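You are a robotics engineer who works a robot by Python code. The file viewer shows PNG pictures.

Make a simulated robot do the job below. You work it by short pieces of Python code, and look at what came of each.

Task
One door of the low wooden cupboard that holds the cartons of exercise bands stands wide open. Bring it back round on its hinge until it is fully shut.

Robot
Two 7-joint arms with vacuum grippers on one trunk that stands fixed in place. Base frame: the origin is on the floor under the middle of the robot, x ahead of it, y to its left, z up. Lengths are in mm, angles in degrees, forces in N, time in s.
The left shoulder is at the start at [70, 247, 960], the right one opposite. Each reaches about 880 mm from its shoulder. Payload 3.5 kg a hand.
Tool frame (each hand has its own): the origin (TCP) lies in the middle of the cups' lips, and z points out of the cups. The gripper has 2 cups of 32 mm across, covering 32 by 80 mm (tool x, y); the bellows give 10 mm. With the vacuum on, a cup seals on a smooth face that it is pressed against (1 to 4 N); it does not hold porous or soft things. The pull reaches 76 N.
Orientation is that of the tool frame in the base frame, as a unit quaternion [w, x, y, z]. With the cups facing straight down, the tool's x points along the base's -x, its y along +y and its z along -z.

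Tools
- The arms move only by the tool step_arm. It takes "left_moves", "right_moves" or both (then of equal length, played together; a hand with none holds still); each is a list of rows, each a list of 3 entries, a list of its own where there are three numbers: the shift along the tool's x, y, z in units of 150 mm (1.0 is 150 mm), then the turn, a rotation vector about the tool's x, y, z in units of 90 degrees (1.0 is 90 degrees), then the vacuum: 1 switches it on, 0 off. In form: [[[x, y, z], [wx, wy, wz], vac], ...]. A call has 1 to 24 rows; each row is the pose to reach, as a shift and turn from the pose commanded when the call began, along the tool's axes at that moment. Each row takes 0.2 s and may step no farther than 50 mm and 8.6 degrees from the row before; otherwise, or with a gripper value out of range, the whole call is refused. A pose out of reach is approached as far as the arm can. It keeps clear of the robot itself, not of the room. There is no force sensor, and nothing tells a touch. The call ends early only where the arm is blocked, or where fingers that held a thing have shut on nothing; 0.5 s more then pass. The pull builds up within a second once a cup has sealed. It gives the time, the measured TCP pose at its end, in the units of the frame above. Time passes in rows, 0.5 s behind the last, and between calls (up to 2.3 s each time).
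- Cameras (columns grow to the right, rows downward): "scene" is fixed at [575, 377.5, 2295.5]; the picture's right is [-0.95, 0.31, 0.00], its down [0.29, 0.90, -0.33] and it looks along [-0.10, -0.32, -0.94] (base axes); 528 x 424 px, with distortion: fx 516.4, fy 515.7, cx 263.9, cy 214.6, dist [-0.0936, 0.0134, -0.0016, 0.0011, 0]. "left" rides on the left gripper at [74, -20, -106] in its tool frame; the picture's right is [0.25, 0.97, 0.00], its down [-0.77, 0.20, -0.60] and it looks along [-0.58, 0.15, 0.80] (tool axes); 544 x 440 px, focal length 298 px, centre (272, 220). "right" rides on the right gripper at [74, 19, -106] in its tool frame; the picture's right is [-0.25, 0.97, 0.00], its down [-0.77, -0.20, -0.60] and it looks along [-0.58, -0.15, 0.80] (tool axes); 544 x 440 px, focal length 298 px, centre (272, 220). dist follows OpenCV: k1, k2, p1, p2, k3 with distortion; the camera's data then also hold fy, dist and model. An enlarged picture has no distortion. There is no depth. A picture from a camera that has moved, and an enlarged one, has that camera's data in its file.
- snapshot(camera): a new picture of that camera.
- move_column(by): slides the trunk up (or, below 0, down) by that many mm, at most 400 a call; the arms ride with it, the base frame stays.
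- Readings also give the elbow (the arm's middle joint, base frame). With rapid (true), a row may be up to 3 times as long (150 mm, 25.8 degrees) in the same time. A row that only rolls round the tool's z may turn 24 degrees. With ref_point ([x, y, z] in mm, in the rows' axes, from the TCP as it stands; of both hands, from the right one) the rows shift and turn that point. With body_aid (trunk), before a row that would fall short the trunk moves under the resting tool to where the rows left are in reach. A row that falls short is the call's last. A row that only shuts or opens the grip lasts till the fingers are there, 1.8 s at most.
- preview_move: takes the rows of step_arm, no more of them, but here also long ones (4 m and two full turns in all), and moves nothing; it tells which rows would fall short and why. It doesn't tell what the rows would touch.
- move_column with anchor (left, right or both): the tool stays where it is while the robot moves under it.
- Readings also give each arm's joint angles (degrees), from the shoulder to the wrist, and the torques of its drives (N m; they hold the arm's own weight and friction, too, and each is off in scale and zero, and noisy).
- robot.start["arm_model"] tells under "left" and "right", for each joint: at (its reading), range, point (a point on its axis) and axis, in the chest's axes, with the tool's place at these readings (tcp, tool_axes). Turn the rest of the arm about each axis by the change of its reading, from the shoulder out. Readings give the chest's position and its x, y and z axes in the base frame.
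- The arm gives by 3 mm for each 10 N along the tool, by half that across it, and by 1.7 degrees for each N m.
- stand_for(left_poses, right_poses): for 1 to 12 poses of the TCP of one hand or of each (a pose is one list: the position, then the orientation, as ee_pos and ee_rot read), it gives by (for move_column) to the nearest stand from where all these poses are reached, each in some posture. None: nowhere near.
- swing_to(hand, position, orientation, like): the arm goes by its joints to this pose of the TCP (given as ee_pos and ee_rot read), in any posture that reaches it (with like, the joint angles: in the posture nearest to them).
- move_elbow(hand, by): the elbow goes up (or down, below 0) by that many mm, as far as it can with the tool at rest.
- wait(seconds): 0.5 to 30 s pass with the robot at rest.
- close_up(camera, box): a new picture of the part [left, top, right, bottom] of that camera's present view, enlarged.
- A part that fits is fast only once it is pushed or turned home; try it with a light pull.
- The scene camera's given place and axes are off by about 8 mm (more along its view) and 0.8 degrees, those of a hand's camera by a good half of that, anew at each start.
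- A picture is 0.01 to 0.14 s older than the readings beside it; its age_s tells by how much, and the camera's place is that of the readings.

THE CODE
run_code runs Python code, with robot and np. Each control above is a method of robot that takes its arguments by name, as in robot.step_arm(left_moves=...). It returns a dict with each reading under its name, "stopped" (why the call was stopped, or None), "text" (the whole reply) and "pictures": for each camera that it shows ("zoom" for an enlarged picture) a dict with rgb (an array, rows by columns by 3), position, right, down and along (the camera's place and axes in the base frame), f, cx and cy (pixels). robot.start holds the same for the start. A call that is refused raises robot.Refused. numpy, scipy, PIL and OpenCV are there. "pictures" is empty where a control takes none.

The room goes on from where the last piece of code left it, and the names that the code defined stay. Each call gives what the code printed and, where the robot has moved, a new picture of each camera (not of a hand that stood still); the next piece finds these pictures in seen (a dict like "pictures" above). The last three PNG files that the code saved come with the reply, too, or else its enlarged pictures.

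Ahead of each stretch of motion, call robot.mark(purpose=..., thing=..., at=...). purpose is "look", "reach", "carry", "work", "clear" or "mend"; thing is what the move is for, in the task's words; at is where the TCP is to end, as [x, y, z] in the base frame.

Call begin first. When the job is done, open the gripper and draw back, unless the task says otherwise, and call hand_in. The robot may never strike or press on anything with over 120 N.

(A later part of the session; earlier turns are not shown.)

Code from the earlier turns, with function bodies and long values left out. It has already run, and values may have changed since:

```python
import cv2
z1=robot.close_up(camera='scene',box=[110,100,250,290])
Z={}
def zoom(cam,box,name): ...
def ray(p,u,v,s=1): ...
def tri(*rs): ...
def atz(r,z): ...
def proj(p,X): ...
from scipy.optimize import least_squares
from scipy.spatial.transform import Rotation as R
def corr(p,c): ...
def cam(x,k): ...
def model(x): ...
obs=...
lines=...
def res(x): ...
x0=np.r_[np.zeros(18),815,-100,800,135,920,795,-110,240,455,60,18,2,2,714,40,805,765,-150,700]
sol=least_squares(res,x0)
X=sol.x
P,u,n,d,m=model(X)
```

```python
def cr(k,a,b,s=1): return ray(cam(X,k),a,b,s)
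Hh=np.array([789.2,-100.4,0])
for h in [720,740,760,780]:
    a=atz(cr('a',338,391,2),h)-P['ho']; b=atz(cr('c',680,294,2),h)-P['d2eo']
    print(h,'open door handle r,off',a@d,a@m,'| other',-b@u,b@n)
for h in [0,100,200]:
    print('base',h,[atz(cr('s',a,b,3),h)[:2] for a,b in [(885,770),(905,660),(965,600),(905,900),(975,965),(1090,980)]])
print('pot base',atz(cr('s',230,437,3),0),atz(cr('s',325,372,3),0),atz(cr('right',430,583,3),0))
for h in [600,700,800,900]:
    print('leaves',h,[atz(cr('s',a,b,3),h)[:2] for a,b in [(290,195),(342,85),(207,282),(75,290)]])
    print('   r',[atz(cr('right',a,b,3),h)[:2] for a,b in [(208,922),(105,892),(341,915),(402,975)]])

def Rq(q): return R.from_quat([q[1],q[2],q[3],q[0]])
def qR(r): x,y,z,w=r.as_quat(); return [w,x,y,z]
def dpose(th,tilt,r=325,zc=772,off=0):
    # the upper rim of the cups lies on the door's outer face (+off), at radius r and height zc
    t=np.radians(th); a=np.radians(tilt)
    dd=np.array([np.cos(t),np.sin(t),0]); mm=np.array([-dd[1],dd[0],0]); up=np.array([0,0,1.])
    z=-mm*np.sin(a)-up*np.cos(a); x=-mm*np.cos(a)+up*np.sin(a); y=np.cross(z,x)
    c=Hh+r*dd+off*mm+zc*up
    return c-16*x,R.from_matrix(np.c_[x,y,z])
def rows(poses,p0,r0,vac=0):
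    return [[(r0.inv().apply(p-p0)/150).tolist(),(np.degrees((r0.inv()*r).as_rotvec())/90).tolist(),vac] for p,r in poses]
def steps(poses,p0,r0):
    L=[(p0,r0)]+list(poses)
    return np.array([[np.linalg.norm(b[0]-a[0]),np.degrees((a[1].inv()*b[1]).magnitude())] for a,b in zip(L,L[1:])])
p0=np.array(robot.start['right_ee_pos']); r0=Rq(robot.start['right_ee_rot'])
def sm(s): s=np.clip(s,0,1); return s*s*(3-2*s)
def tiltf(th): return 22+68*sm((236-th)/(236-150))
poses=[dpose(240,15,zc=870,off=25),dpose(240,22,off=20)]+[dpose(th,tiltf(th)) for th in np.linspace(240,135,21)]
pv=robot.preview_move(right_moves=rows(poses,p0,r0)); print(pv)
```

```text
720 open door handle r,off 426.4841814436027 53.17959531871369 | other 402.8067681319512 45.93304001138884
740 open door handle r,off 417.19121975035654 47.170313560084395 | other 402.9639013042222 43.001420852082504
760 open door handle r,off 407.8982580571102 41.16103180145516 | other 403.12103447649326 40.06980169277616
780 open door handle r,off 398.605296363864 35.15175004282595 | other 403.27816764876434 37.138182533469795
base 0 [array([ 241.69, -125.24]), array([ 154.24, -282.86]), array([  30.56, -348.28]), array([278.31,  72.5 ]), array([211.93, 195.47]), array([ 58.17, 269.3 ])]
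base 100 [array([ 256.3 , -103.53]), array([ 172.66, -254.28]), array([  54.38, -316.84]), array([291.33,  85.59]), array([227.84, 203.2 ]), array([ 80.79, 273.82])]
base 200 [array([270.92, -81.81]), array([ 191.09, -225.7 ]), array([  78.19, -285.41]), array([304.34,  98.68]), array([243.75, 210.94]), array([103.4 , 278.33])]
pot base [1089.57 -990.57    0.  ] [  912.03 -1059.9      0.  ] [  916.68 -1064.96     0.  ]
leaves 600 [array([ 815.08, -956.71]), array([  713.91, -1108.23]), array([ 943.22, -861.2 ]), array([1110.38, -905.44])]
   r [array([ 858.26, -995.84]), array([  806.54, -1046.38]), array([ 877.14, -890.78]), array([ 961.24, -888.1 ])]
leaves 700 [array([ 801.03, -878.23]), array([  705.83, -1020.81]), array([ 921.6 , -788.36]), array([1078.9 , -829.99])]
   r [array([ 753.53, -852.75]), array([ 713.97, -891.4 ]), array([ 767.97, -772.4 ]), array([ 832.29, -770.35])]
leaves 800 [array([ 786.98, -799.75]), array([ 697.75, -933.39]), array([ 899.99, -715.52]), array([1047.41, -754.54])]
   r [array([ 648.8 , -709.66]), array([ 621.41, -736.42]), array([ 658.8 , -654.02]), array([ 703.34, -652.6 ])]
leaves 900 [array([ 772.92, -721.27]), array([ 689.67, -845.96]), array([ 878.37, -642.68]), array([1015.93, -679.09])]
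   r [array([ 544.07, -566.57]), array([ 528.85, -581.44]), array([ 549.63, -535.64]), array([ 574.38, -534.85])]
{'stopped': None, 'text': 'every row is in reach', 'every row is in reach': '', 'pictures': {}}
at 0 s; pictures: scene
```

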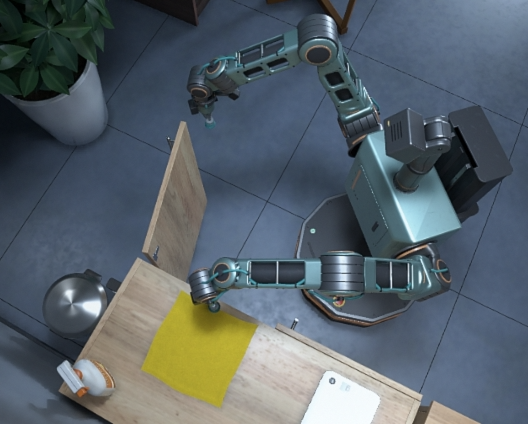

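```python
AM=robot.start['arm_model']; chest=np.array(robot.start['chest position'])
def fk(hand,q,ch=None):
    M=AM[hand]; ch=chest if ch is None else ch
    Rm=np.eye(3); t=np.zeros(3); pts=[]
    for i in range(7):
        p=np.array(M['point'][i]); a=np.array(M['axis'][i]); a=a/np.linalg.norm(a)
        pts.append(Rm@p+t+ch)
        Ri=R.from_rotvec(a*np.radians(q[i]-M['at'][i])).as_matrix()
        t=t+Rm@(p-Ri@p); Rm=Rm@Ri
    return np.array(pts),Rm@np.array(M['tcp'])+t+ch,R.from_matrix(Rm@np.array(M['tool_axes']).T)
def ik(hand,p,r,q0):
    rg=np.array(AM[hand]['range'])
    def f(q):
        _,t,rr=fk(hand,q); return np.r_[t-p,np.degrees((rr*r.inv()).as_rotvec())*5,(q-q0)*0.05]
    s=least_squares(f,np.clip(q0,rg[:,0]+.1,rg[:,1]-.1),bounds=(rg[:,0],rg[:,1])); return s.x,np.linalg.norm(s.fun[:6])
def ddist(Xp,th):
    t=np.radians(th); dd=np.array([np.cos(t),np.sin(t),0]); mm=np.array([-dd[1],dd[0],0])
    l=np.c_[(Xp-Hh)@dd,(Xp-Hh)@mm,Xp[:,2]]
    return np.linalg.norm(l-np.clip(l,[0,-18,70],[448,0,815]),axis=1).min()
def seg(a,b,N=20): return np.linspace(a,b,N)
lp,lt,lr=fk('left',robot.start['left_joint angles'])
LP=np.vstack([seg(lp[3],lp[4]),seg(lp[4],lp[5]),seg(lp[5],lt),[lt+lr.apply([74,-20,-106])]])
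def check(poses,ths,q):
    for (p,r),th in zip(poses,ths):
        q,e=ik('right',p,r,q); pts,t,rr=fk('right',q)
        camp=t+rr.apply([74,19,-106]); 
        body=np.array([t+rr.apply([36*np.cos(a),36*np.sin(a),z]) for a in np.linspace(0,6.28,24) for z in (-55,-80,-105,-135)])
        A=np.vstack([seg(pts[3],pts[4]),seg(pts[4],pts[5]),seg(pts[5],t),[camp]])
        print(round(th),p.round(),q.round(),round(e,1),'elb',pts[3].round(),'fore',round(ddist(np.vstack([seg(pts[3],pts[4]),seg(pts[4],pts[5])]),th)),'cam',round(ddist(camp[None],th)),'body',round(ddist(body,th)),'L',round(np.linalg.norm(A[:,None]-LP[None],axis=2).min()))
    return q
check(poses,[240,240]+list(np.linspace(240,135,21)),np.array(robot.start['right_joint angles']));
```

```text
240 [ 662. -402.  866.] [119.  14.  -3.  42.  16. -90.   1.] 0.2 elb [ 389. -333. 1101.] fore 249 cam 172 body 115 L 458
240 [ 657. -399.  766.] [106.  16.   1.  36.  14. -91.   2.] 0.0 elb [ 409. -343. 1027.] fore 156 cam 77 body 27 L 453
240 [ 640. -389.  766.] [112.  16.   2.  47.  16. -85.   1.] 0.0 elb [ 401. -344. 1060.] fore 152 cam 77 body 15 L 455
235 [ 614. -374.  766.] [119.  18.   5.  60.  20. -77.   5.] 0.0 elb [ 384. -355. 1095.] fore 154 cam 77 body 15 L 442
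230 [ 589. -357.  766.] [123.  21.   9.  70.  23. -71.  10.] 0.0 elb [ 369. -370. 1116.] fore 154 cam 77 body 16 L 424
224 [ 566. -338.  765.] [126.  24.  13.  77.  26. -68.  16.] 0.0 elb [ 354. -389. 1126.] fore 155 cam 78 body 16 L 407
219 [ 545. -316.  764.] [127.  29.  18.  84.  27. -65.  22.] 0.0 elb [ 342. -410. 1128.] fore 157 cam 78 body 17 L 392
214 [ 526. -292.  763.] [127.  34.  23.  89.  27. -62.  29.] 0.0 elb [ 330. -434. 1122.] fore 159 cam 78 body 19 L 378
208 [ 510. -266.  762.] [126.  39.  28.  94.  26. -59.  37.] 0.0 elb [ 318. -460. 1108.] fore 162 cam 79 body 22 L 365
203 [ 495. -239.  761.] [124.  44.  33.  99.  24. -56.  46.] 0.0 elb [ 307. -484. 1087.] fore 166 cam 80 body 26 L 353
198 [ 483. -211.  760.] [120.  49.  38. 103.  19. -51.  54.] 0.0 elb [ 298. -504. 1063.] fore 170 cam 82 body 30 L 342
193 [ 474. -181.  759.] [115.  53.  43. 108.  13. -46.  61.] 0.0 elb [ 292. -518. 1039.] fore 174 cam 85 body 35 L 331
188 [ 468. -150.  758.] [110.  55.  47. 112.   6. -39.  66.] 0.0 elb [ 290. -525. 1015.] fore 179 cam 88 body 40 L 321
182 [ 465. -119.  757.] [104.  55.  50. 115.  -1. -31.  70.] 0.0 elb [ 293. -526.  993.] fore 183 cam 92 body 44 L 304
177 [464. -88. 757.] [ 98.  54.  52. 117.  -9. -23.  72.] 0.0 elb [ 303. -520.  971.] fore 187 cam 96 body 47 L 281
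172 [467. -57. 756.] [ 92.  51.  55. 119. -16. -15.  72.] 0.0 elb [ 316. -508.  949.] fore 190 cam 99 body 50 L 259
166 [473. -26. 756.] [ 86.  47.  57. 119. -22.  -6.  70.] 0.0 elb [ 332. -490.  925.] fore 191 cam 102 body 52 L 238
161 [481.   3. 756.] [ 81.  42.  60. 118. -27.   2.  68.] 0.0 elb [ 347. -467.  901.] fore 191 cam 105 body 54 L 217
156 [492.  32. 756.] [ 77.  37.  62. 117. -32.   9.  65.] 0.0 elb [ 361. -440.  879.] fore 190 cam 106 body 55 L 197
151 [506.  58. 756.] [ 75.  32.  64. 115. -35.  17.  63.] 0.0 elb [ 374. -411.  862.] fore 190 cam 107 body 55 L 179
146 [521.  84. 756.] [ 73.  27.  67. 111. -37.  24.  62.] 0.0 elb [ 384. -381.  849.] fore 190 cam 107 body 55 L 163
140 [539. 107. 756.] [ 71.  21.  69. 107. -38.  31.  60.] 0.0 elb [ 392. -349.  837.] fore 190 cam 107 body 55 L 151
135 [559. 129. 756.] [ 70.  16.  71. 102. -40.  36.  59.] 0.0 elb [ 396. -317.  828.] fore 190 cam 107 body 55 L 142
at 0 s; pictures: none, as the robot has not moved
```

```python
from scipy.spatial.transform import Slerp
pe,re=dpose(240.1,22,off=15)
mm=np.array([0.866,-0.5,0])
B=np.array([p0,p0+np.array([95,5,0]),pe+mm*12+np.array([0,0,135]),pe])
tt=np.linspace(0,1,400)[:,None]
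cur=(1-tt)**3*B[0]+3*(1-tt)**2*tt*B[1]+3*(1-tt)*tt**2*B[2]+tt**3*B[3]
al=np.r_[0,np.cumsum(np.linalg.norm(np.diff(cur,axis=0),axis=1))]
N=11; sl=Slerp([0,1],R.concatenate([r0,re]))
poses=[]
for i in range(1,N+1):
    s=sm(i/N); poses.append((np.array([np.interp(s*al[-1],al,cur[:,k]) for k in range(3)]),sl(s)))
st=steps(poses,p0,r0); print(st.max(0))
cl=[]
for p,r in poses:
    rim=np.array([p+r.apply([16*np.cos(a),y+16*np.sin(a),0]) for a in np.linspace(0,6.28,16) for y in(-24,24)])
    cl.append(ddist(rim,240.1))
print(np.array(cl))
check(poses,[240]*N,np.array(robot.start['right_joint angles']))
rw=rows(poses,p0,r0)
pv=robot.preview_move(right_moves=rw); print(pv['text'])
if min(cl)>12 and 'every row' in pv['text']:
    robot.mark(purpose='reach',thing='open door of the low wooden cupboard',at=pe.tolist())
    out=robot.step_arm(right_moves=rw); print(out['text']); cmd=(pe,re); print(pe,qR(re))
```

```text
[37.05  5.03]
[125.16 118.34 109.18  99.23  84.93  63.45  36.91  14.25  15.04  15.17
  15.  ]
240 [ 491. -410.  926.] [161.  12. -14. 103.  12. -56. -26.] 0.0 elb [ 213. -329. 1278.] fore 312 cam 269 body 173 L 499
240 [ 509. -409.  925.] [158.  12. -12.  98.  12. -59. -24.] 0.0 elb [ 230. -329. 1270.] fore 307 cam 261 body 167 L 491
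240 [ 535. -408.  923.] [153.  13. -11.  91.  13. -63. -21.] 0.0 elb [ 257. -330. 1254.] fore 300 cam 248 body 161 L 481
240 [ 566. -406.  917.] [146.  13.  -9.  82.  14. -69. -18.] 0.0 elb [ 290. -331. 1231.] fore 290 cam 232 body 152 L 472
240 [ 599. -405.  903.] [138.  13.  -7.  71.  15. -75. -14.] 0.0 elb [ 325. -331. 1198.] fore 276 cam 211 body 139 L 465
240 [ 627. -403.  879.] [130.  13.  -5.  60.  15. -81. -11.] 0.0 elb [ 358. -332. 1157.] fore 254 cam 185 body 119 L 462
240 [ 645. -401.  847.] [122.  14.  -3.  51.  16. -85.  -7.] 0.0 elb [ 381. -334. 1116.] fore 228 cam 154 body 92 L 462
240 [ 652. -399.  816.] [116.  14.  -1.  45.  16. -88.  -5.] 0.0 elb [ 395. -337. 1082.] fore 201 cam 125 body 65 L 455
240 [ 654. -398.  790.] [111.  15.   0.  41.  17. -89.  -2.] 0.0 elb [ 403. -339. 1056.] fore 178 cam 100 body 42 L 452
240 [ 653. -397.  772.] [109.  15.   1.  39.  17. -90.  -1.] 0.0 elb [ 407. -340. 1040.] fore 162 cam 83 body 28 L 451
240 [ 653. -397.  766.] [108.  15.   2.  38.  17. -90.  -0.] 0.0 elb [ 408. -341. 1034.] fore 156 cam 77 body 23 L 451
every row is in reach
time_s: 2.6
left_ee_pos: [626.9, 108.3, 879.5]
left_ee_rot: [0.0, 0.0, 1.0, 0.0]
left_joint angles: [136.5, -5.5, 20.8, 74.7, 21.5, -60.8, 0.0]
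left_joint torques: [19.96, 4.42, 1.09, -5.08, 0.04, -0.49, 0.23]
left_elbow: [334.6, 199.3, 1199.0]
right_ee_pos: [652.5, -397.9, 766.3]
right_ee_rot: [-0.187, 0.252, 0.948, 0.05]
right_joint angles: [107.5, 15.6, 1.5, 38.0, 16.5, -90.4, 0.0]
right_joint torques: [19.89, -2.63, 0.9, -6.29, -0.13, -0.32, 0.07]
right_elbow: [406.2, -343.1, 1031.4]
right joints allow a turn about the tool's z of: [200.0, -230.0]
trunk travel left (down, up): [-455.0, 385.0]
chest position: [0.7, -0.3, 959.5]
chest axes: [[1.0, 0.0, -0.0003], [0.0, 1.0, 0.0001], [0.0003, -0.0001, 1.0]]
[ 653.06 -397.01  766.01] [np.float64(-0.1843503628822619), np.float64(0.2532362713167569), np.float64(0.9484003997115247), np.float64(0.04922414470343436)]
at 3 s; pictures: scene, right
```

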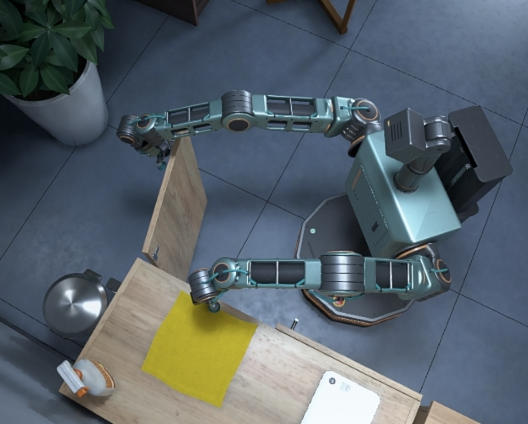

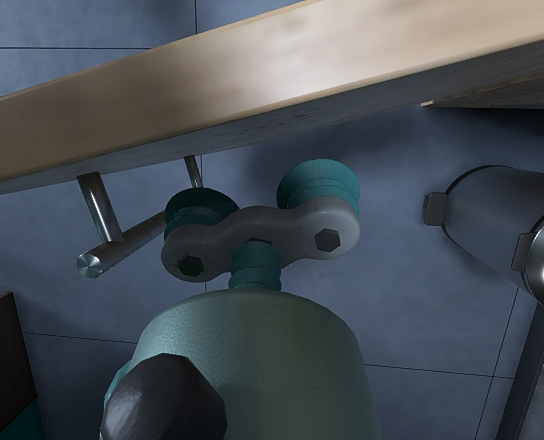

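```python
Z['r2']=seen['right']
zoom('scene',[125,105,213,175],'a2')
for a,b in [(0,193),(272,113),(543,41),(0,97),(290,4)]:
    for h in [810,814,818]:
        q=atz(ray('r2',a,b),h)-P['ho']; print(a,b,h,round(q@d,1),round(q@m,1),end=' | ')
    print()
print('handle',tri(ray('r2',89,265),cr('a',338,391,2)))
def arc(N=24):
    # path parameter: angle from 242.7 (15 mm off the face) to 141; gentle start and end
    v=np.minimum(1,np.minimum((np.arange(N)+0.7)/4.5,(N-np.arange(N)-0.3)/4.5)); s=np.cumsum(v)/v.sum()
    ths=242.7+(141-242.7)*s
    ps=[]
    for th in ths:
        if th>240.1: ps.append(dpose(240.1,22,off=np.radians(th-240.1)*325))
        else: ps.append(dpose(th,tiltf(th)))
    return ps,ths
poses,ths=arc(); print(ths); print(steps(poses,*cmd).T)
rw=rows(poses,*cmd); print(robot.preview_move(right_moves=rw)['text'])
```

```text
a2 5.90 times; it has an f, cx and cy of its own 3047.6 828.9 656.9 (425, 528, 3)
0 193 810 398.2 -4.3 | 0 193 814 393.7 -4.0 | 0 193 818 389.1 -3.7 | 
272 113 810 312.3 -6.6 | 272 113 814 312.0 -6.2 | 272 113 818 311.7 -5.8 | 
543 41 810 249.1 -6.7 | 543 41 814 251.9 -6.3 | 543 41 818 254.7 -5.9 | 
0 97 810 384.8 -28.9 | 0 97 814 381.0 -27.4 | 0 97 818 377.1 -25.9 | 
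290 4 810 302.6 -29.1 | 290 4 814 302.7 -27.6 | 290 4 818 302.9 -26.1 | 
handle (array([ 618.77, -452.08,  799.58]), [1.4, 1.4])
[241.91 239.98 236.91 232.71 227.6  222.5  217.39 212.28 207.17 202.07
 196.96 191.85 186.74 181.63 176.53 171.42 166.31 161.2  156.1  150.99
 146.79 143.72 141.79 141.  ]
[[ 4.76 10.95 17.4  23.87 29.16 29.32 29.49 29.68 29.87 30.06 30.23 30.36
  30.44 30.45 30.41 30.29 30.11 29.87 29.57 29.23 23.82 17.38 10.94  4.51]
 [ 0.    0.12  3.06  4.21  5.33  5.77  6.29  6.8   7.24  7.58  7.81  7.91
   7.88  7.72  7.44  7.05  6.58  6.05  5.56  5.2   4.2   3.06  1.93  0.79]]
every row is in reach
at 3 s; pictures: scene, a2.png
```

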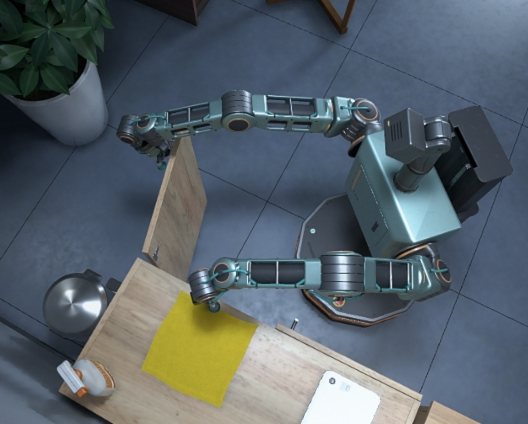

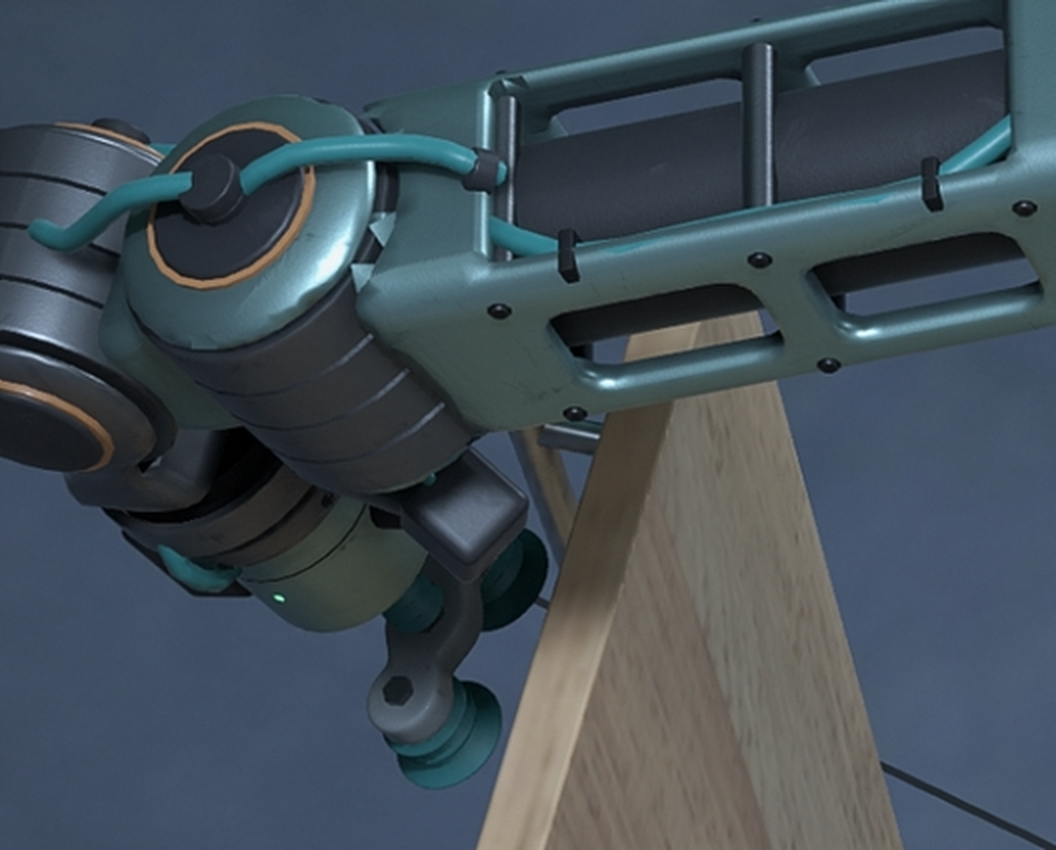

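```python
TP={'left':(np.array(robot.start['left_ee_pos']),Rq(robot.start['left_ee_rot'])),'right':(p0,r0),'r2':(np.array(out['right_ee_pos']),Rq(out['right_ee_rot']))}
def cam(x,k):
    if k in TP:
        i=1 if k.startswith('l') else 2
        c=x[6*i:6*i+6]; r=TP[k][1]
        return corr(Z[k],np.r_[r.apply(c[:3]),r.apply(c[3:])])
    return corr(Z[k],x[:6])
rims=[('right',24,[(965,477),(830,590),(1082,570),(880,508),(1045,505)]),('right',-24,[(600,562),(495,635),(690,595),(530,582)]),
      ('left',-24,[(680,525),(582,605),(800,620),(770,560),(610,552)]),('left',24,[(1005,597),(1093,665),(920,630),(1065,618)])]
lines2=lines+[('r2','ho','fo',0,193,1),('r2','ho','fo',272,113,1),('r2','ho','fo',543,41,1),('r2','hi','fi',0,97,1),('r2','hi','fi',290,4,1)]
obs2=obs+[('a2','cupR2',450,733,2),('r2','han',89,265,1),('a','han',338,391,2),('c','han2',680,294,2)]
def model2(x):
    P,u,n,d,m=model(x)
    P['cupR2']=TP['r2'][0]+TP['r2'][1].apply([0,24,0])
    hr,ho_,hz=x[37:40]
    P['han']=P['ho']+hr*d+ho_*m+[0,0,-hz]; P['han2']=P['d2eo']-hr*u+ho_*n+[0,0,-hz]
    return P,u,n,d,m
def res2(x):
    P,u,n,d,m=model2(x); r=[]
    for k,pn,a,b,s in obs2:
        r+=list((proj(cam(x,k),P[pn])-np.array([a,b])/s)/((2.0 if 'cup' in pn else 1.0) if s==2 else 0.8))
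    for k,p1,p2,a,b,s in lines2:
        c=cam(x,k); o,dd=ray(c,a,b,s); nn=np.cross(P[p1]-o,P[p2]-o); nn/=np.linalg.norm(nn)
        r.append(nn@dd*c['f']/(2 if k=='r2' else 0.8))
    for k,y,pts in rims:
        p,rr=TP[k]
        for a,b in pts:
            o,dd=ray(cam(x,k),a,b,3); o=rr.inv().apply(o-p); dd=rr.inv().apply(dd); q=atz((o,dd),0)
            r.append((np.hypot(q[0],q[1]-y)-16)/1.0)
    r+=list(x[0:3]/np.array([6,6,12]))+list(x[3:6]/0.6)+list(x[6:9]/4)+list(x[9:12]/.45)+list(x[12:15]/4)+list(x[15:18]/.45)
    r+=[(x[28]-18)/0.5,(x[30]-2)/1.5]
    return np.array(r)
sol=least_squares(res2,np.r_[X[:6],np.zeros(12),X[18:37],403,35,30]); X=sol.x
print(X[:18].reshape(3,6)); print(X[18:]); print(sol.fun)
P,u,n,d,m=model2(X)
for k in P: print(k,P[k], round((P[k]-P['cc'])@u,1),round((P[k]-P['cc'])@n,1))
```

```text
[[ 1.75 -3.35  0.43  0.74  0.33 -0.06]
 [ 3.66 -4.72 -6.42 -0.14  0.01  0.26]
 [-7.7   4.27  5.14  0.15 -0.5   0.18]]
[ 805.23  -86.22  818.94  135.1   902.36  789.46  -99.95  240.13  447.54
   74.54   17.88    2.27    1.57  706.67   47.28  824.51  748.96 -133.6
  727.13  402.81   37.41   43.41]
[-0.79 -0.03 -0.48  0.67  0.77  0.54  0.47 -0.2   0.21  0.21 -0.64 -0.62
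  0.38  0.64 -1.47 -0.63 -0.11  0.06  0.58  0.46 -0.88 -1.05  0.95  0.02
  1.62  1.83  0.36 -0.35  0.54 -0.75 -0.03 -0.38 -0.64  0.22  0.79  0.52
  0.39 -0.74  0.    0.   -0.01 -0.   -0.15  0.44 -0.43 -0.35  0.96 -0.27
  0.56  1.08  0.49 -0.4  -0.61  1.2  -0.93 -0.95 -0.26  0.23  0.59  1.23
  0.01  0.51  0.22 -2.73 -0.37 -0.41  0.42  0.35  0.51  0.34  0.96 -0.02
  0.37  0.63  0.9   0.16  0.63  0.39  0.64  0.18  0.04  0.27  0.24  0.14
 -0.23 -0.15  0.29 -0.56  0.04  1.24  0.55 -0.11  0.91 -1.18 -1.6  -0.32
  0.02  0.58 -1.93  1.07  1.29  0.34 -1.1   0.4  -0.24 -0.28]
cc [805.23 -86.22 818.94] 0.0 0.0
cc2 [792.48 -73.52 818.94] 18.0 -0.0
ce [166.03 550.71 818.94] 902.4 0.0
ho [789.46 -99.95 817.36] 1.5 20.9
hi [773.96 -91.05 817.36] 18.7 25.5
fo [ 566.56 -488.03  817.36] -114.6 453.1
fi [ 551.06 -479.13  817.36] -97.3 457.7
fib [ 551.06 -479.13   74.54] -97.3 457.7
hib [773.96 -91.05  74.54] 18.7 25.5
d2o [470.12 219.26 817.36] 453.0 20.1
d2i [482.74 231.92 817.36] 453.0 2.3
d2eo [153.1  535.15 817.36] 900.5 20.1
d2ei [165.72 547.82 817.36] 900.5 2.3
cupR [ 484.9 -386.5  926. ] 15.0 438.8
cupL [626.6 132.4 879.7] 280.8 -28.8
cloth [706.67  47.28 824.51] 164.1 -25.0
ht [ 748.96 -133.6   727.13] 6.4 73.3
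cupR2 [ 664.42 -377.07  766.31] -105.5 305.4
han [ 621.28 -467.88  773.95] -139.1 400.2
han2 [412.03 224.33 773.95] 497.7 57.6
at 3 s; pictures: none, as the robot has not moved
```

```python
Hh=np.array([789.5,-99.7,0])
poses,ths=arc(); print(steps(poses,*cmd).max(0))
rw=rows(poses,*cmd)
robot.mark(purpose='work',thing='open door of the low wooden cupboard',at=poses[-1][0].tolist())
out=robot.step_arm(right_moves=rw); print(out['text'],out['stopped']); cmd=poses[-1]; print(cmd[0],np.array(qR(cmd[1])))
zoom('scene',[215,265,315,345],'g')
```

```text
[30.45  7.91]
time_s: 7.9
left_ee_pos: [626.7, 108.3, 879.5]
left_ee_rot: [0.0, 0.0, 1.0, 0.0]
left_joint angles: [136.5, -5.5, 20.8, 74.7, 21.5, -60.8, 0.0]
left_joint torques: [19.66, 5.34, 1.02, -5.03, 0.05, -0.39, 0.29]
left_elbow: [334.6, 199.3, 1199.0]
right_ee_pos: [536.9, 104.3, 755.5]
right_ee_rot: [-0.304, 0.64, 0.304, 0.637]
right_joint angles: [68.8, 22.7, 72.0, 108.1, -35.5, 29.2, 59.2]
right_joint torques: [14.0, -1.23, 7.5, 2.79, -2.17, -0.38, 0.06]
right_elbow: [381.7, -357.6, 828.0]
right joints allow a turn about the tool's z of: [150.0, -260.0]
trunk travel left (down, up): [-455.0, 385.0]
chest position: [0.5, -0.2, 959.4]
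chest axes: [[1.0, 0.0, -0.0001], [0.0, 1.0, 0.0], [0.0001, 0.0, 1.0]] None
[536.93 104.83 756.  ] [-0.3   0.64  0.3   0.64]
g 5.24 times; it has an f, cx and cy of its own 2703.9 258.3 -264.5 (425, 528, 3)
at 8 s; pictures: scene, right, g.png
```

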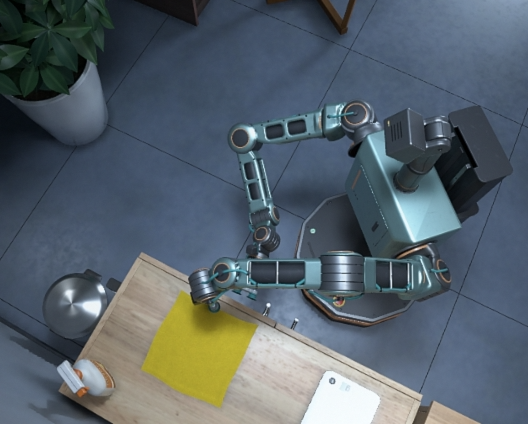

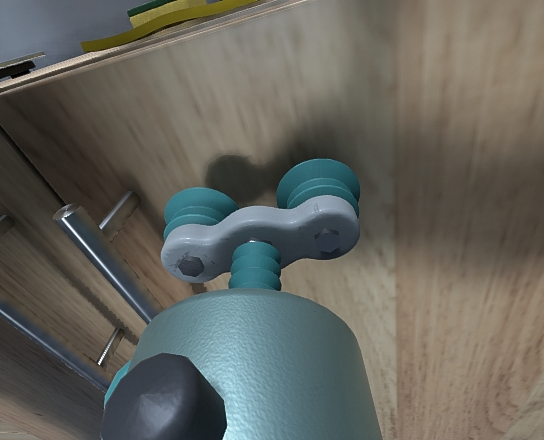

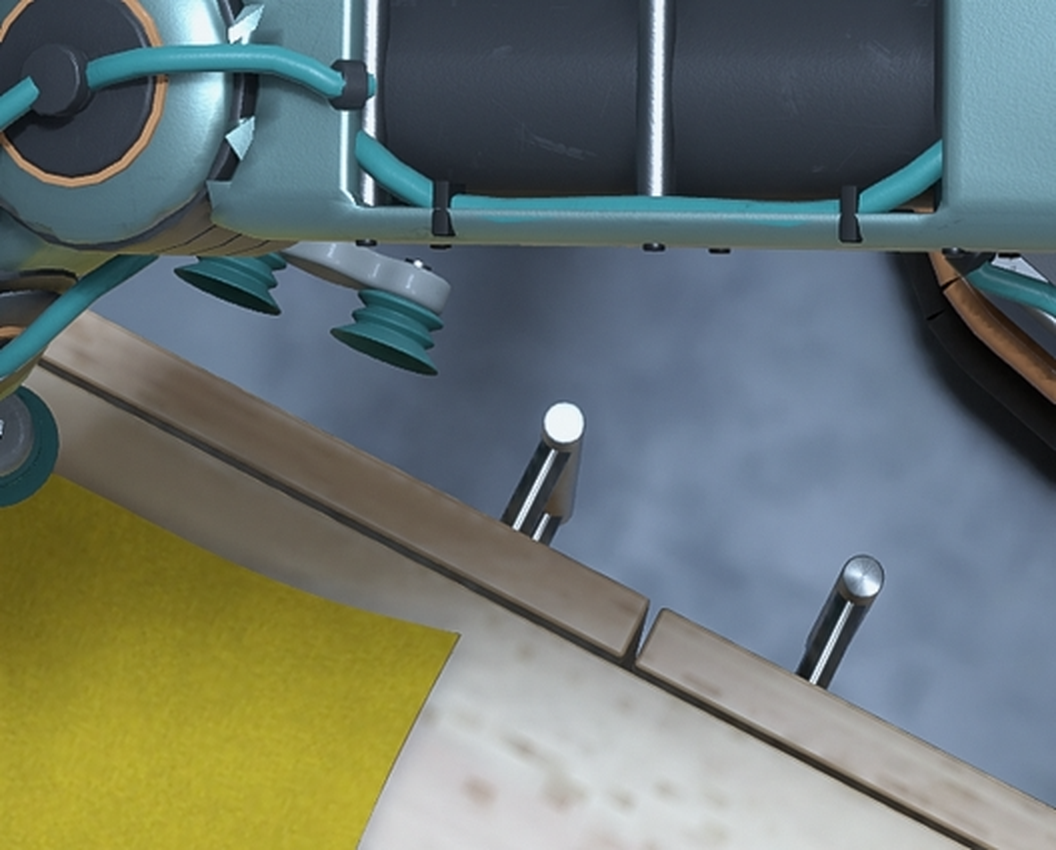

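```python
for nm,(a,b) in dict(this=(649,601),other=(662,608)).items():
    q=atz(cr('g',a,b,2),817.4)-P['cc']; print(nm,q@u,q@n)
N=6
rw=[[[0,0,-90*float(sm(i/N))/150],[0,0,0],0] for i in range(1,N+1)]
pv=robot.preview_move(right_moves=rw); print(pv['text'])
pe=cmd[0]+cmd[1].apply([0,0,-90])
if 'every row' in pv['text']:
    robot.mark(purpose='clear',thing='door of the low wooden cupboard',at=pe.tolist())
    out=robot.step_arm(right_moves=rw); print(out['text'],out['stopped']); cmd=(pe,cmd[1])
zoom('scene',[240,295,328,365],'c2')
zoom('scene',[115,225,203,295],'b2')
```

```text
this 448.85537576262243 19.55176626273362
other 452.8089602324164 19.479309692131217
every row is in reach
time_s: 9.4
left_ee_pos: [626.7, 108.3, 879.5]
left_ee_rot: [0.0, 0.0, 1.0, 0.0]
left_joint angles: [136.5, -5.5, 20.8, 74.7, 21.5, -60.8, 0.0]
left_joint torques: [20.5, 4.07, 0.63, -4.66, -0.02, -0.34, 0.39]
left_elbow: [334.6, 199.3, 1199.0]
right_ee_pos: [478.8, 35.0, 755.8]
right_ee_rot: [-0.304, 0.639, 0.304, 0.638]
right_joint angles: [66.3, 34.4, 67.3, 123.5, -43.3, 28.1, 48.4]
right_joint torques: [11.7, 0.54, 6.23, 3.89, -1.92, -0.61, 0.04]
right_elbow: [349.6, -427.8, 821.9]
right joints allow a turn about the tool's z of: [130.0, -230.0]
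trunk travel left (down, up): [-455.0, 385.0]
chest position: [0.5, -0.4, 959.4]
chest axes: [[1.0, 0.0, -0.0001], [0.0, 1.0, 0.0002], [0.0001, -0.0002, 1.0]] None
c2 5.94 times; it has an f, cx and cy of its own 3068.0 143.3 -479.7 (425, 528, 3)
b2 5.89 times; it has an f, cx and cy of its own 3041.9 887.2 -58.4 (425, 528, 3)
at 9 s; pictures: scene, right, c2.png, b2.png
```

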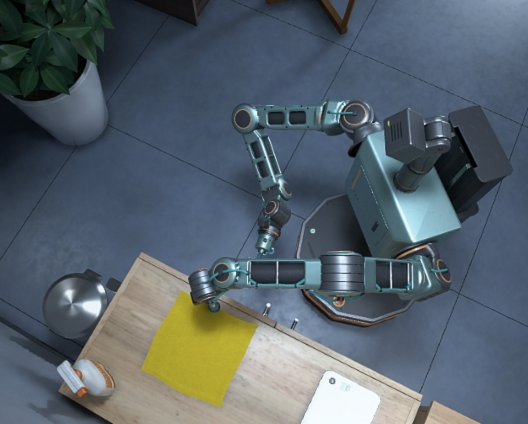

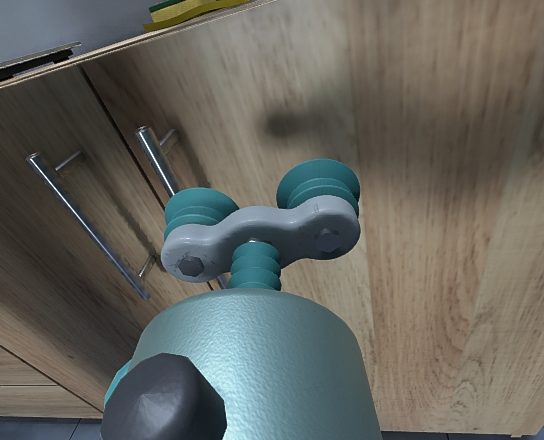

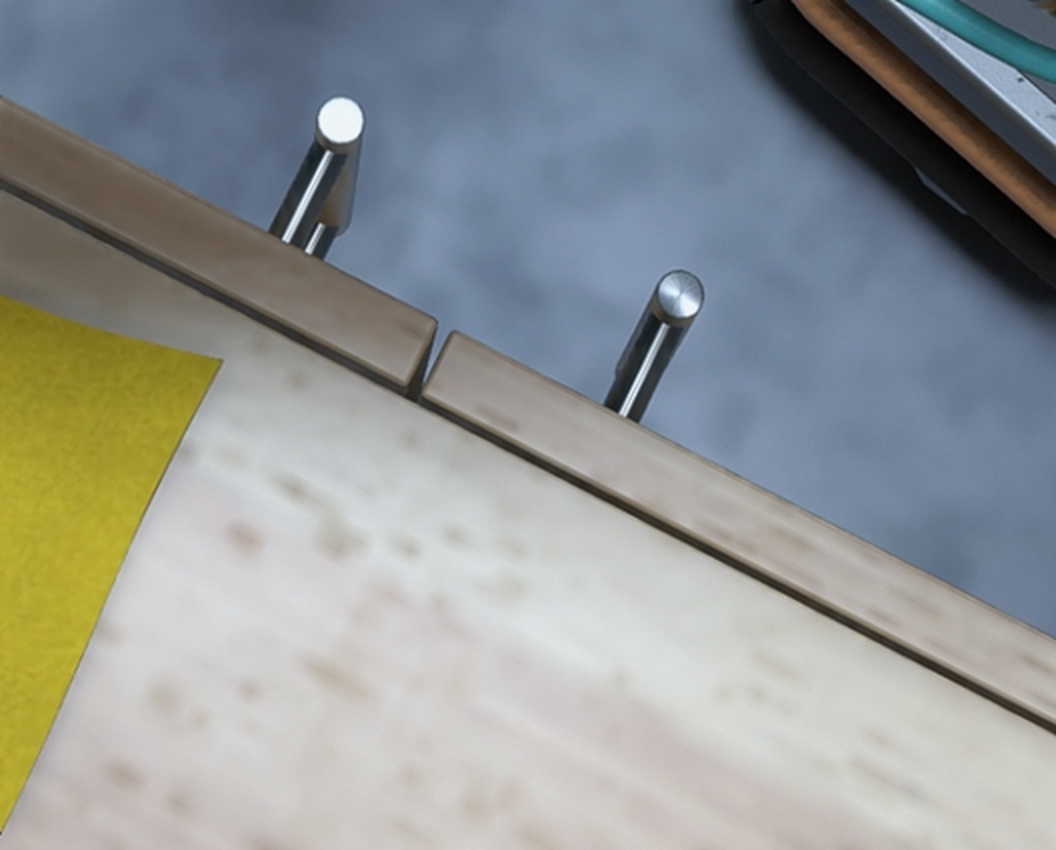

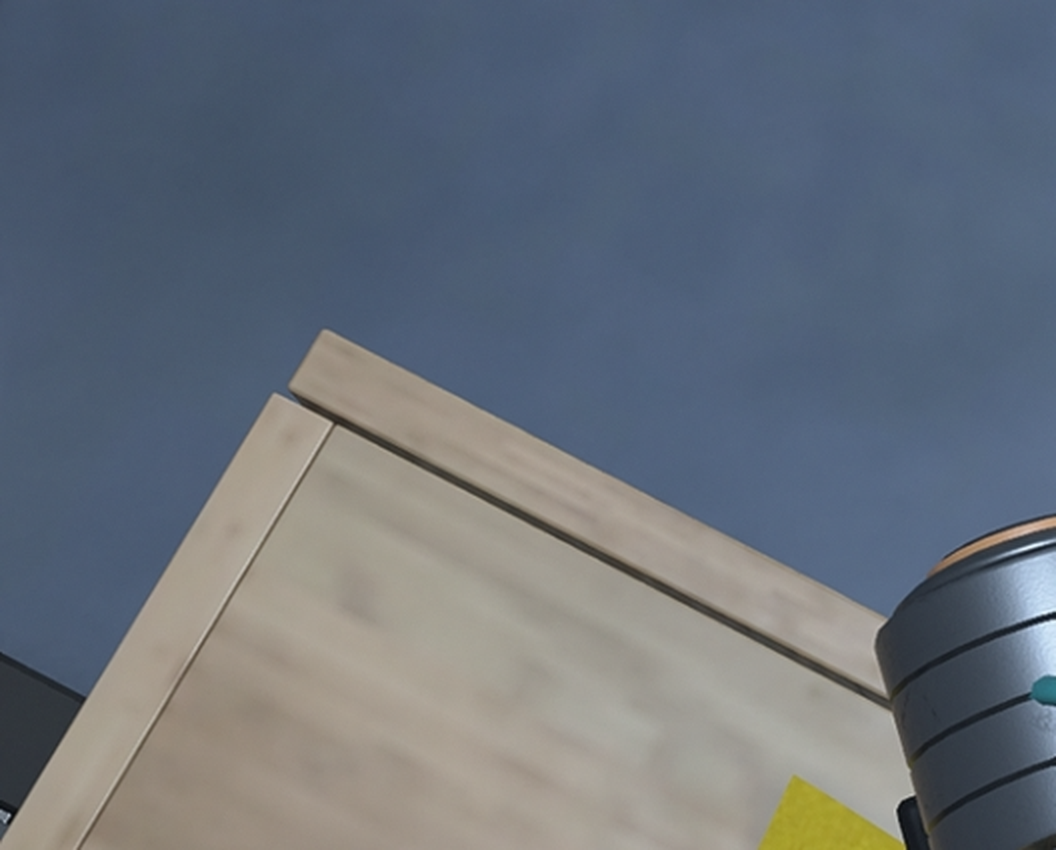

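Request:
hand_in()

```text
Handed in.
```

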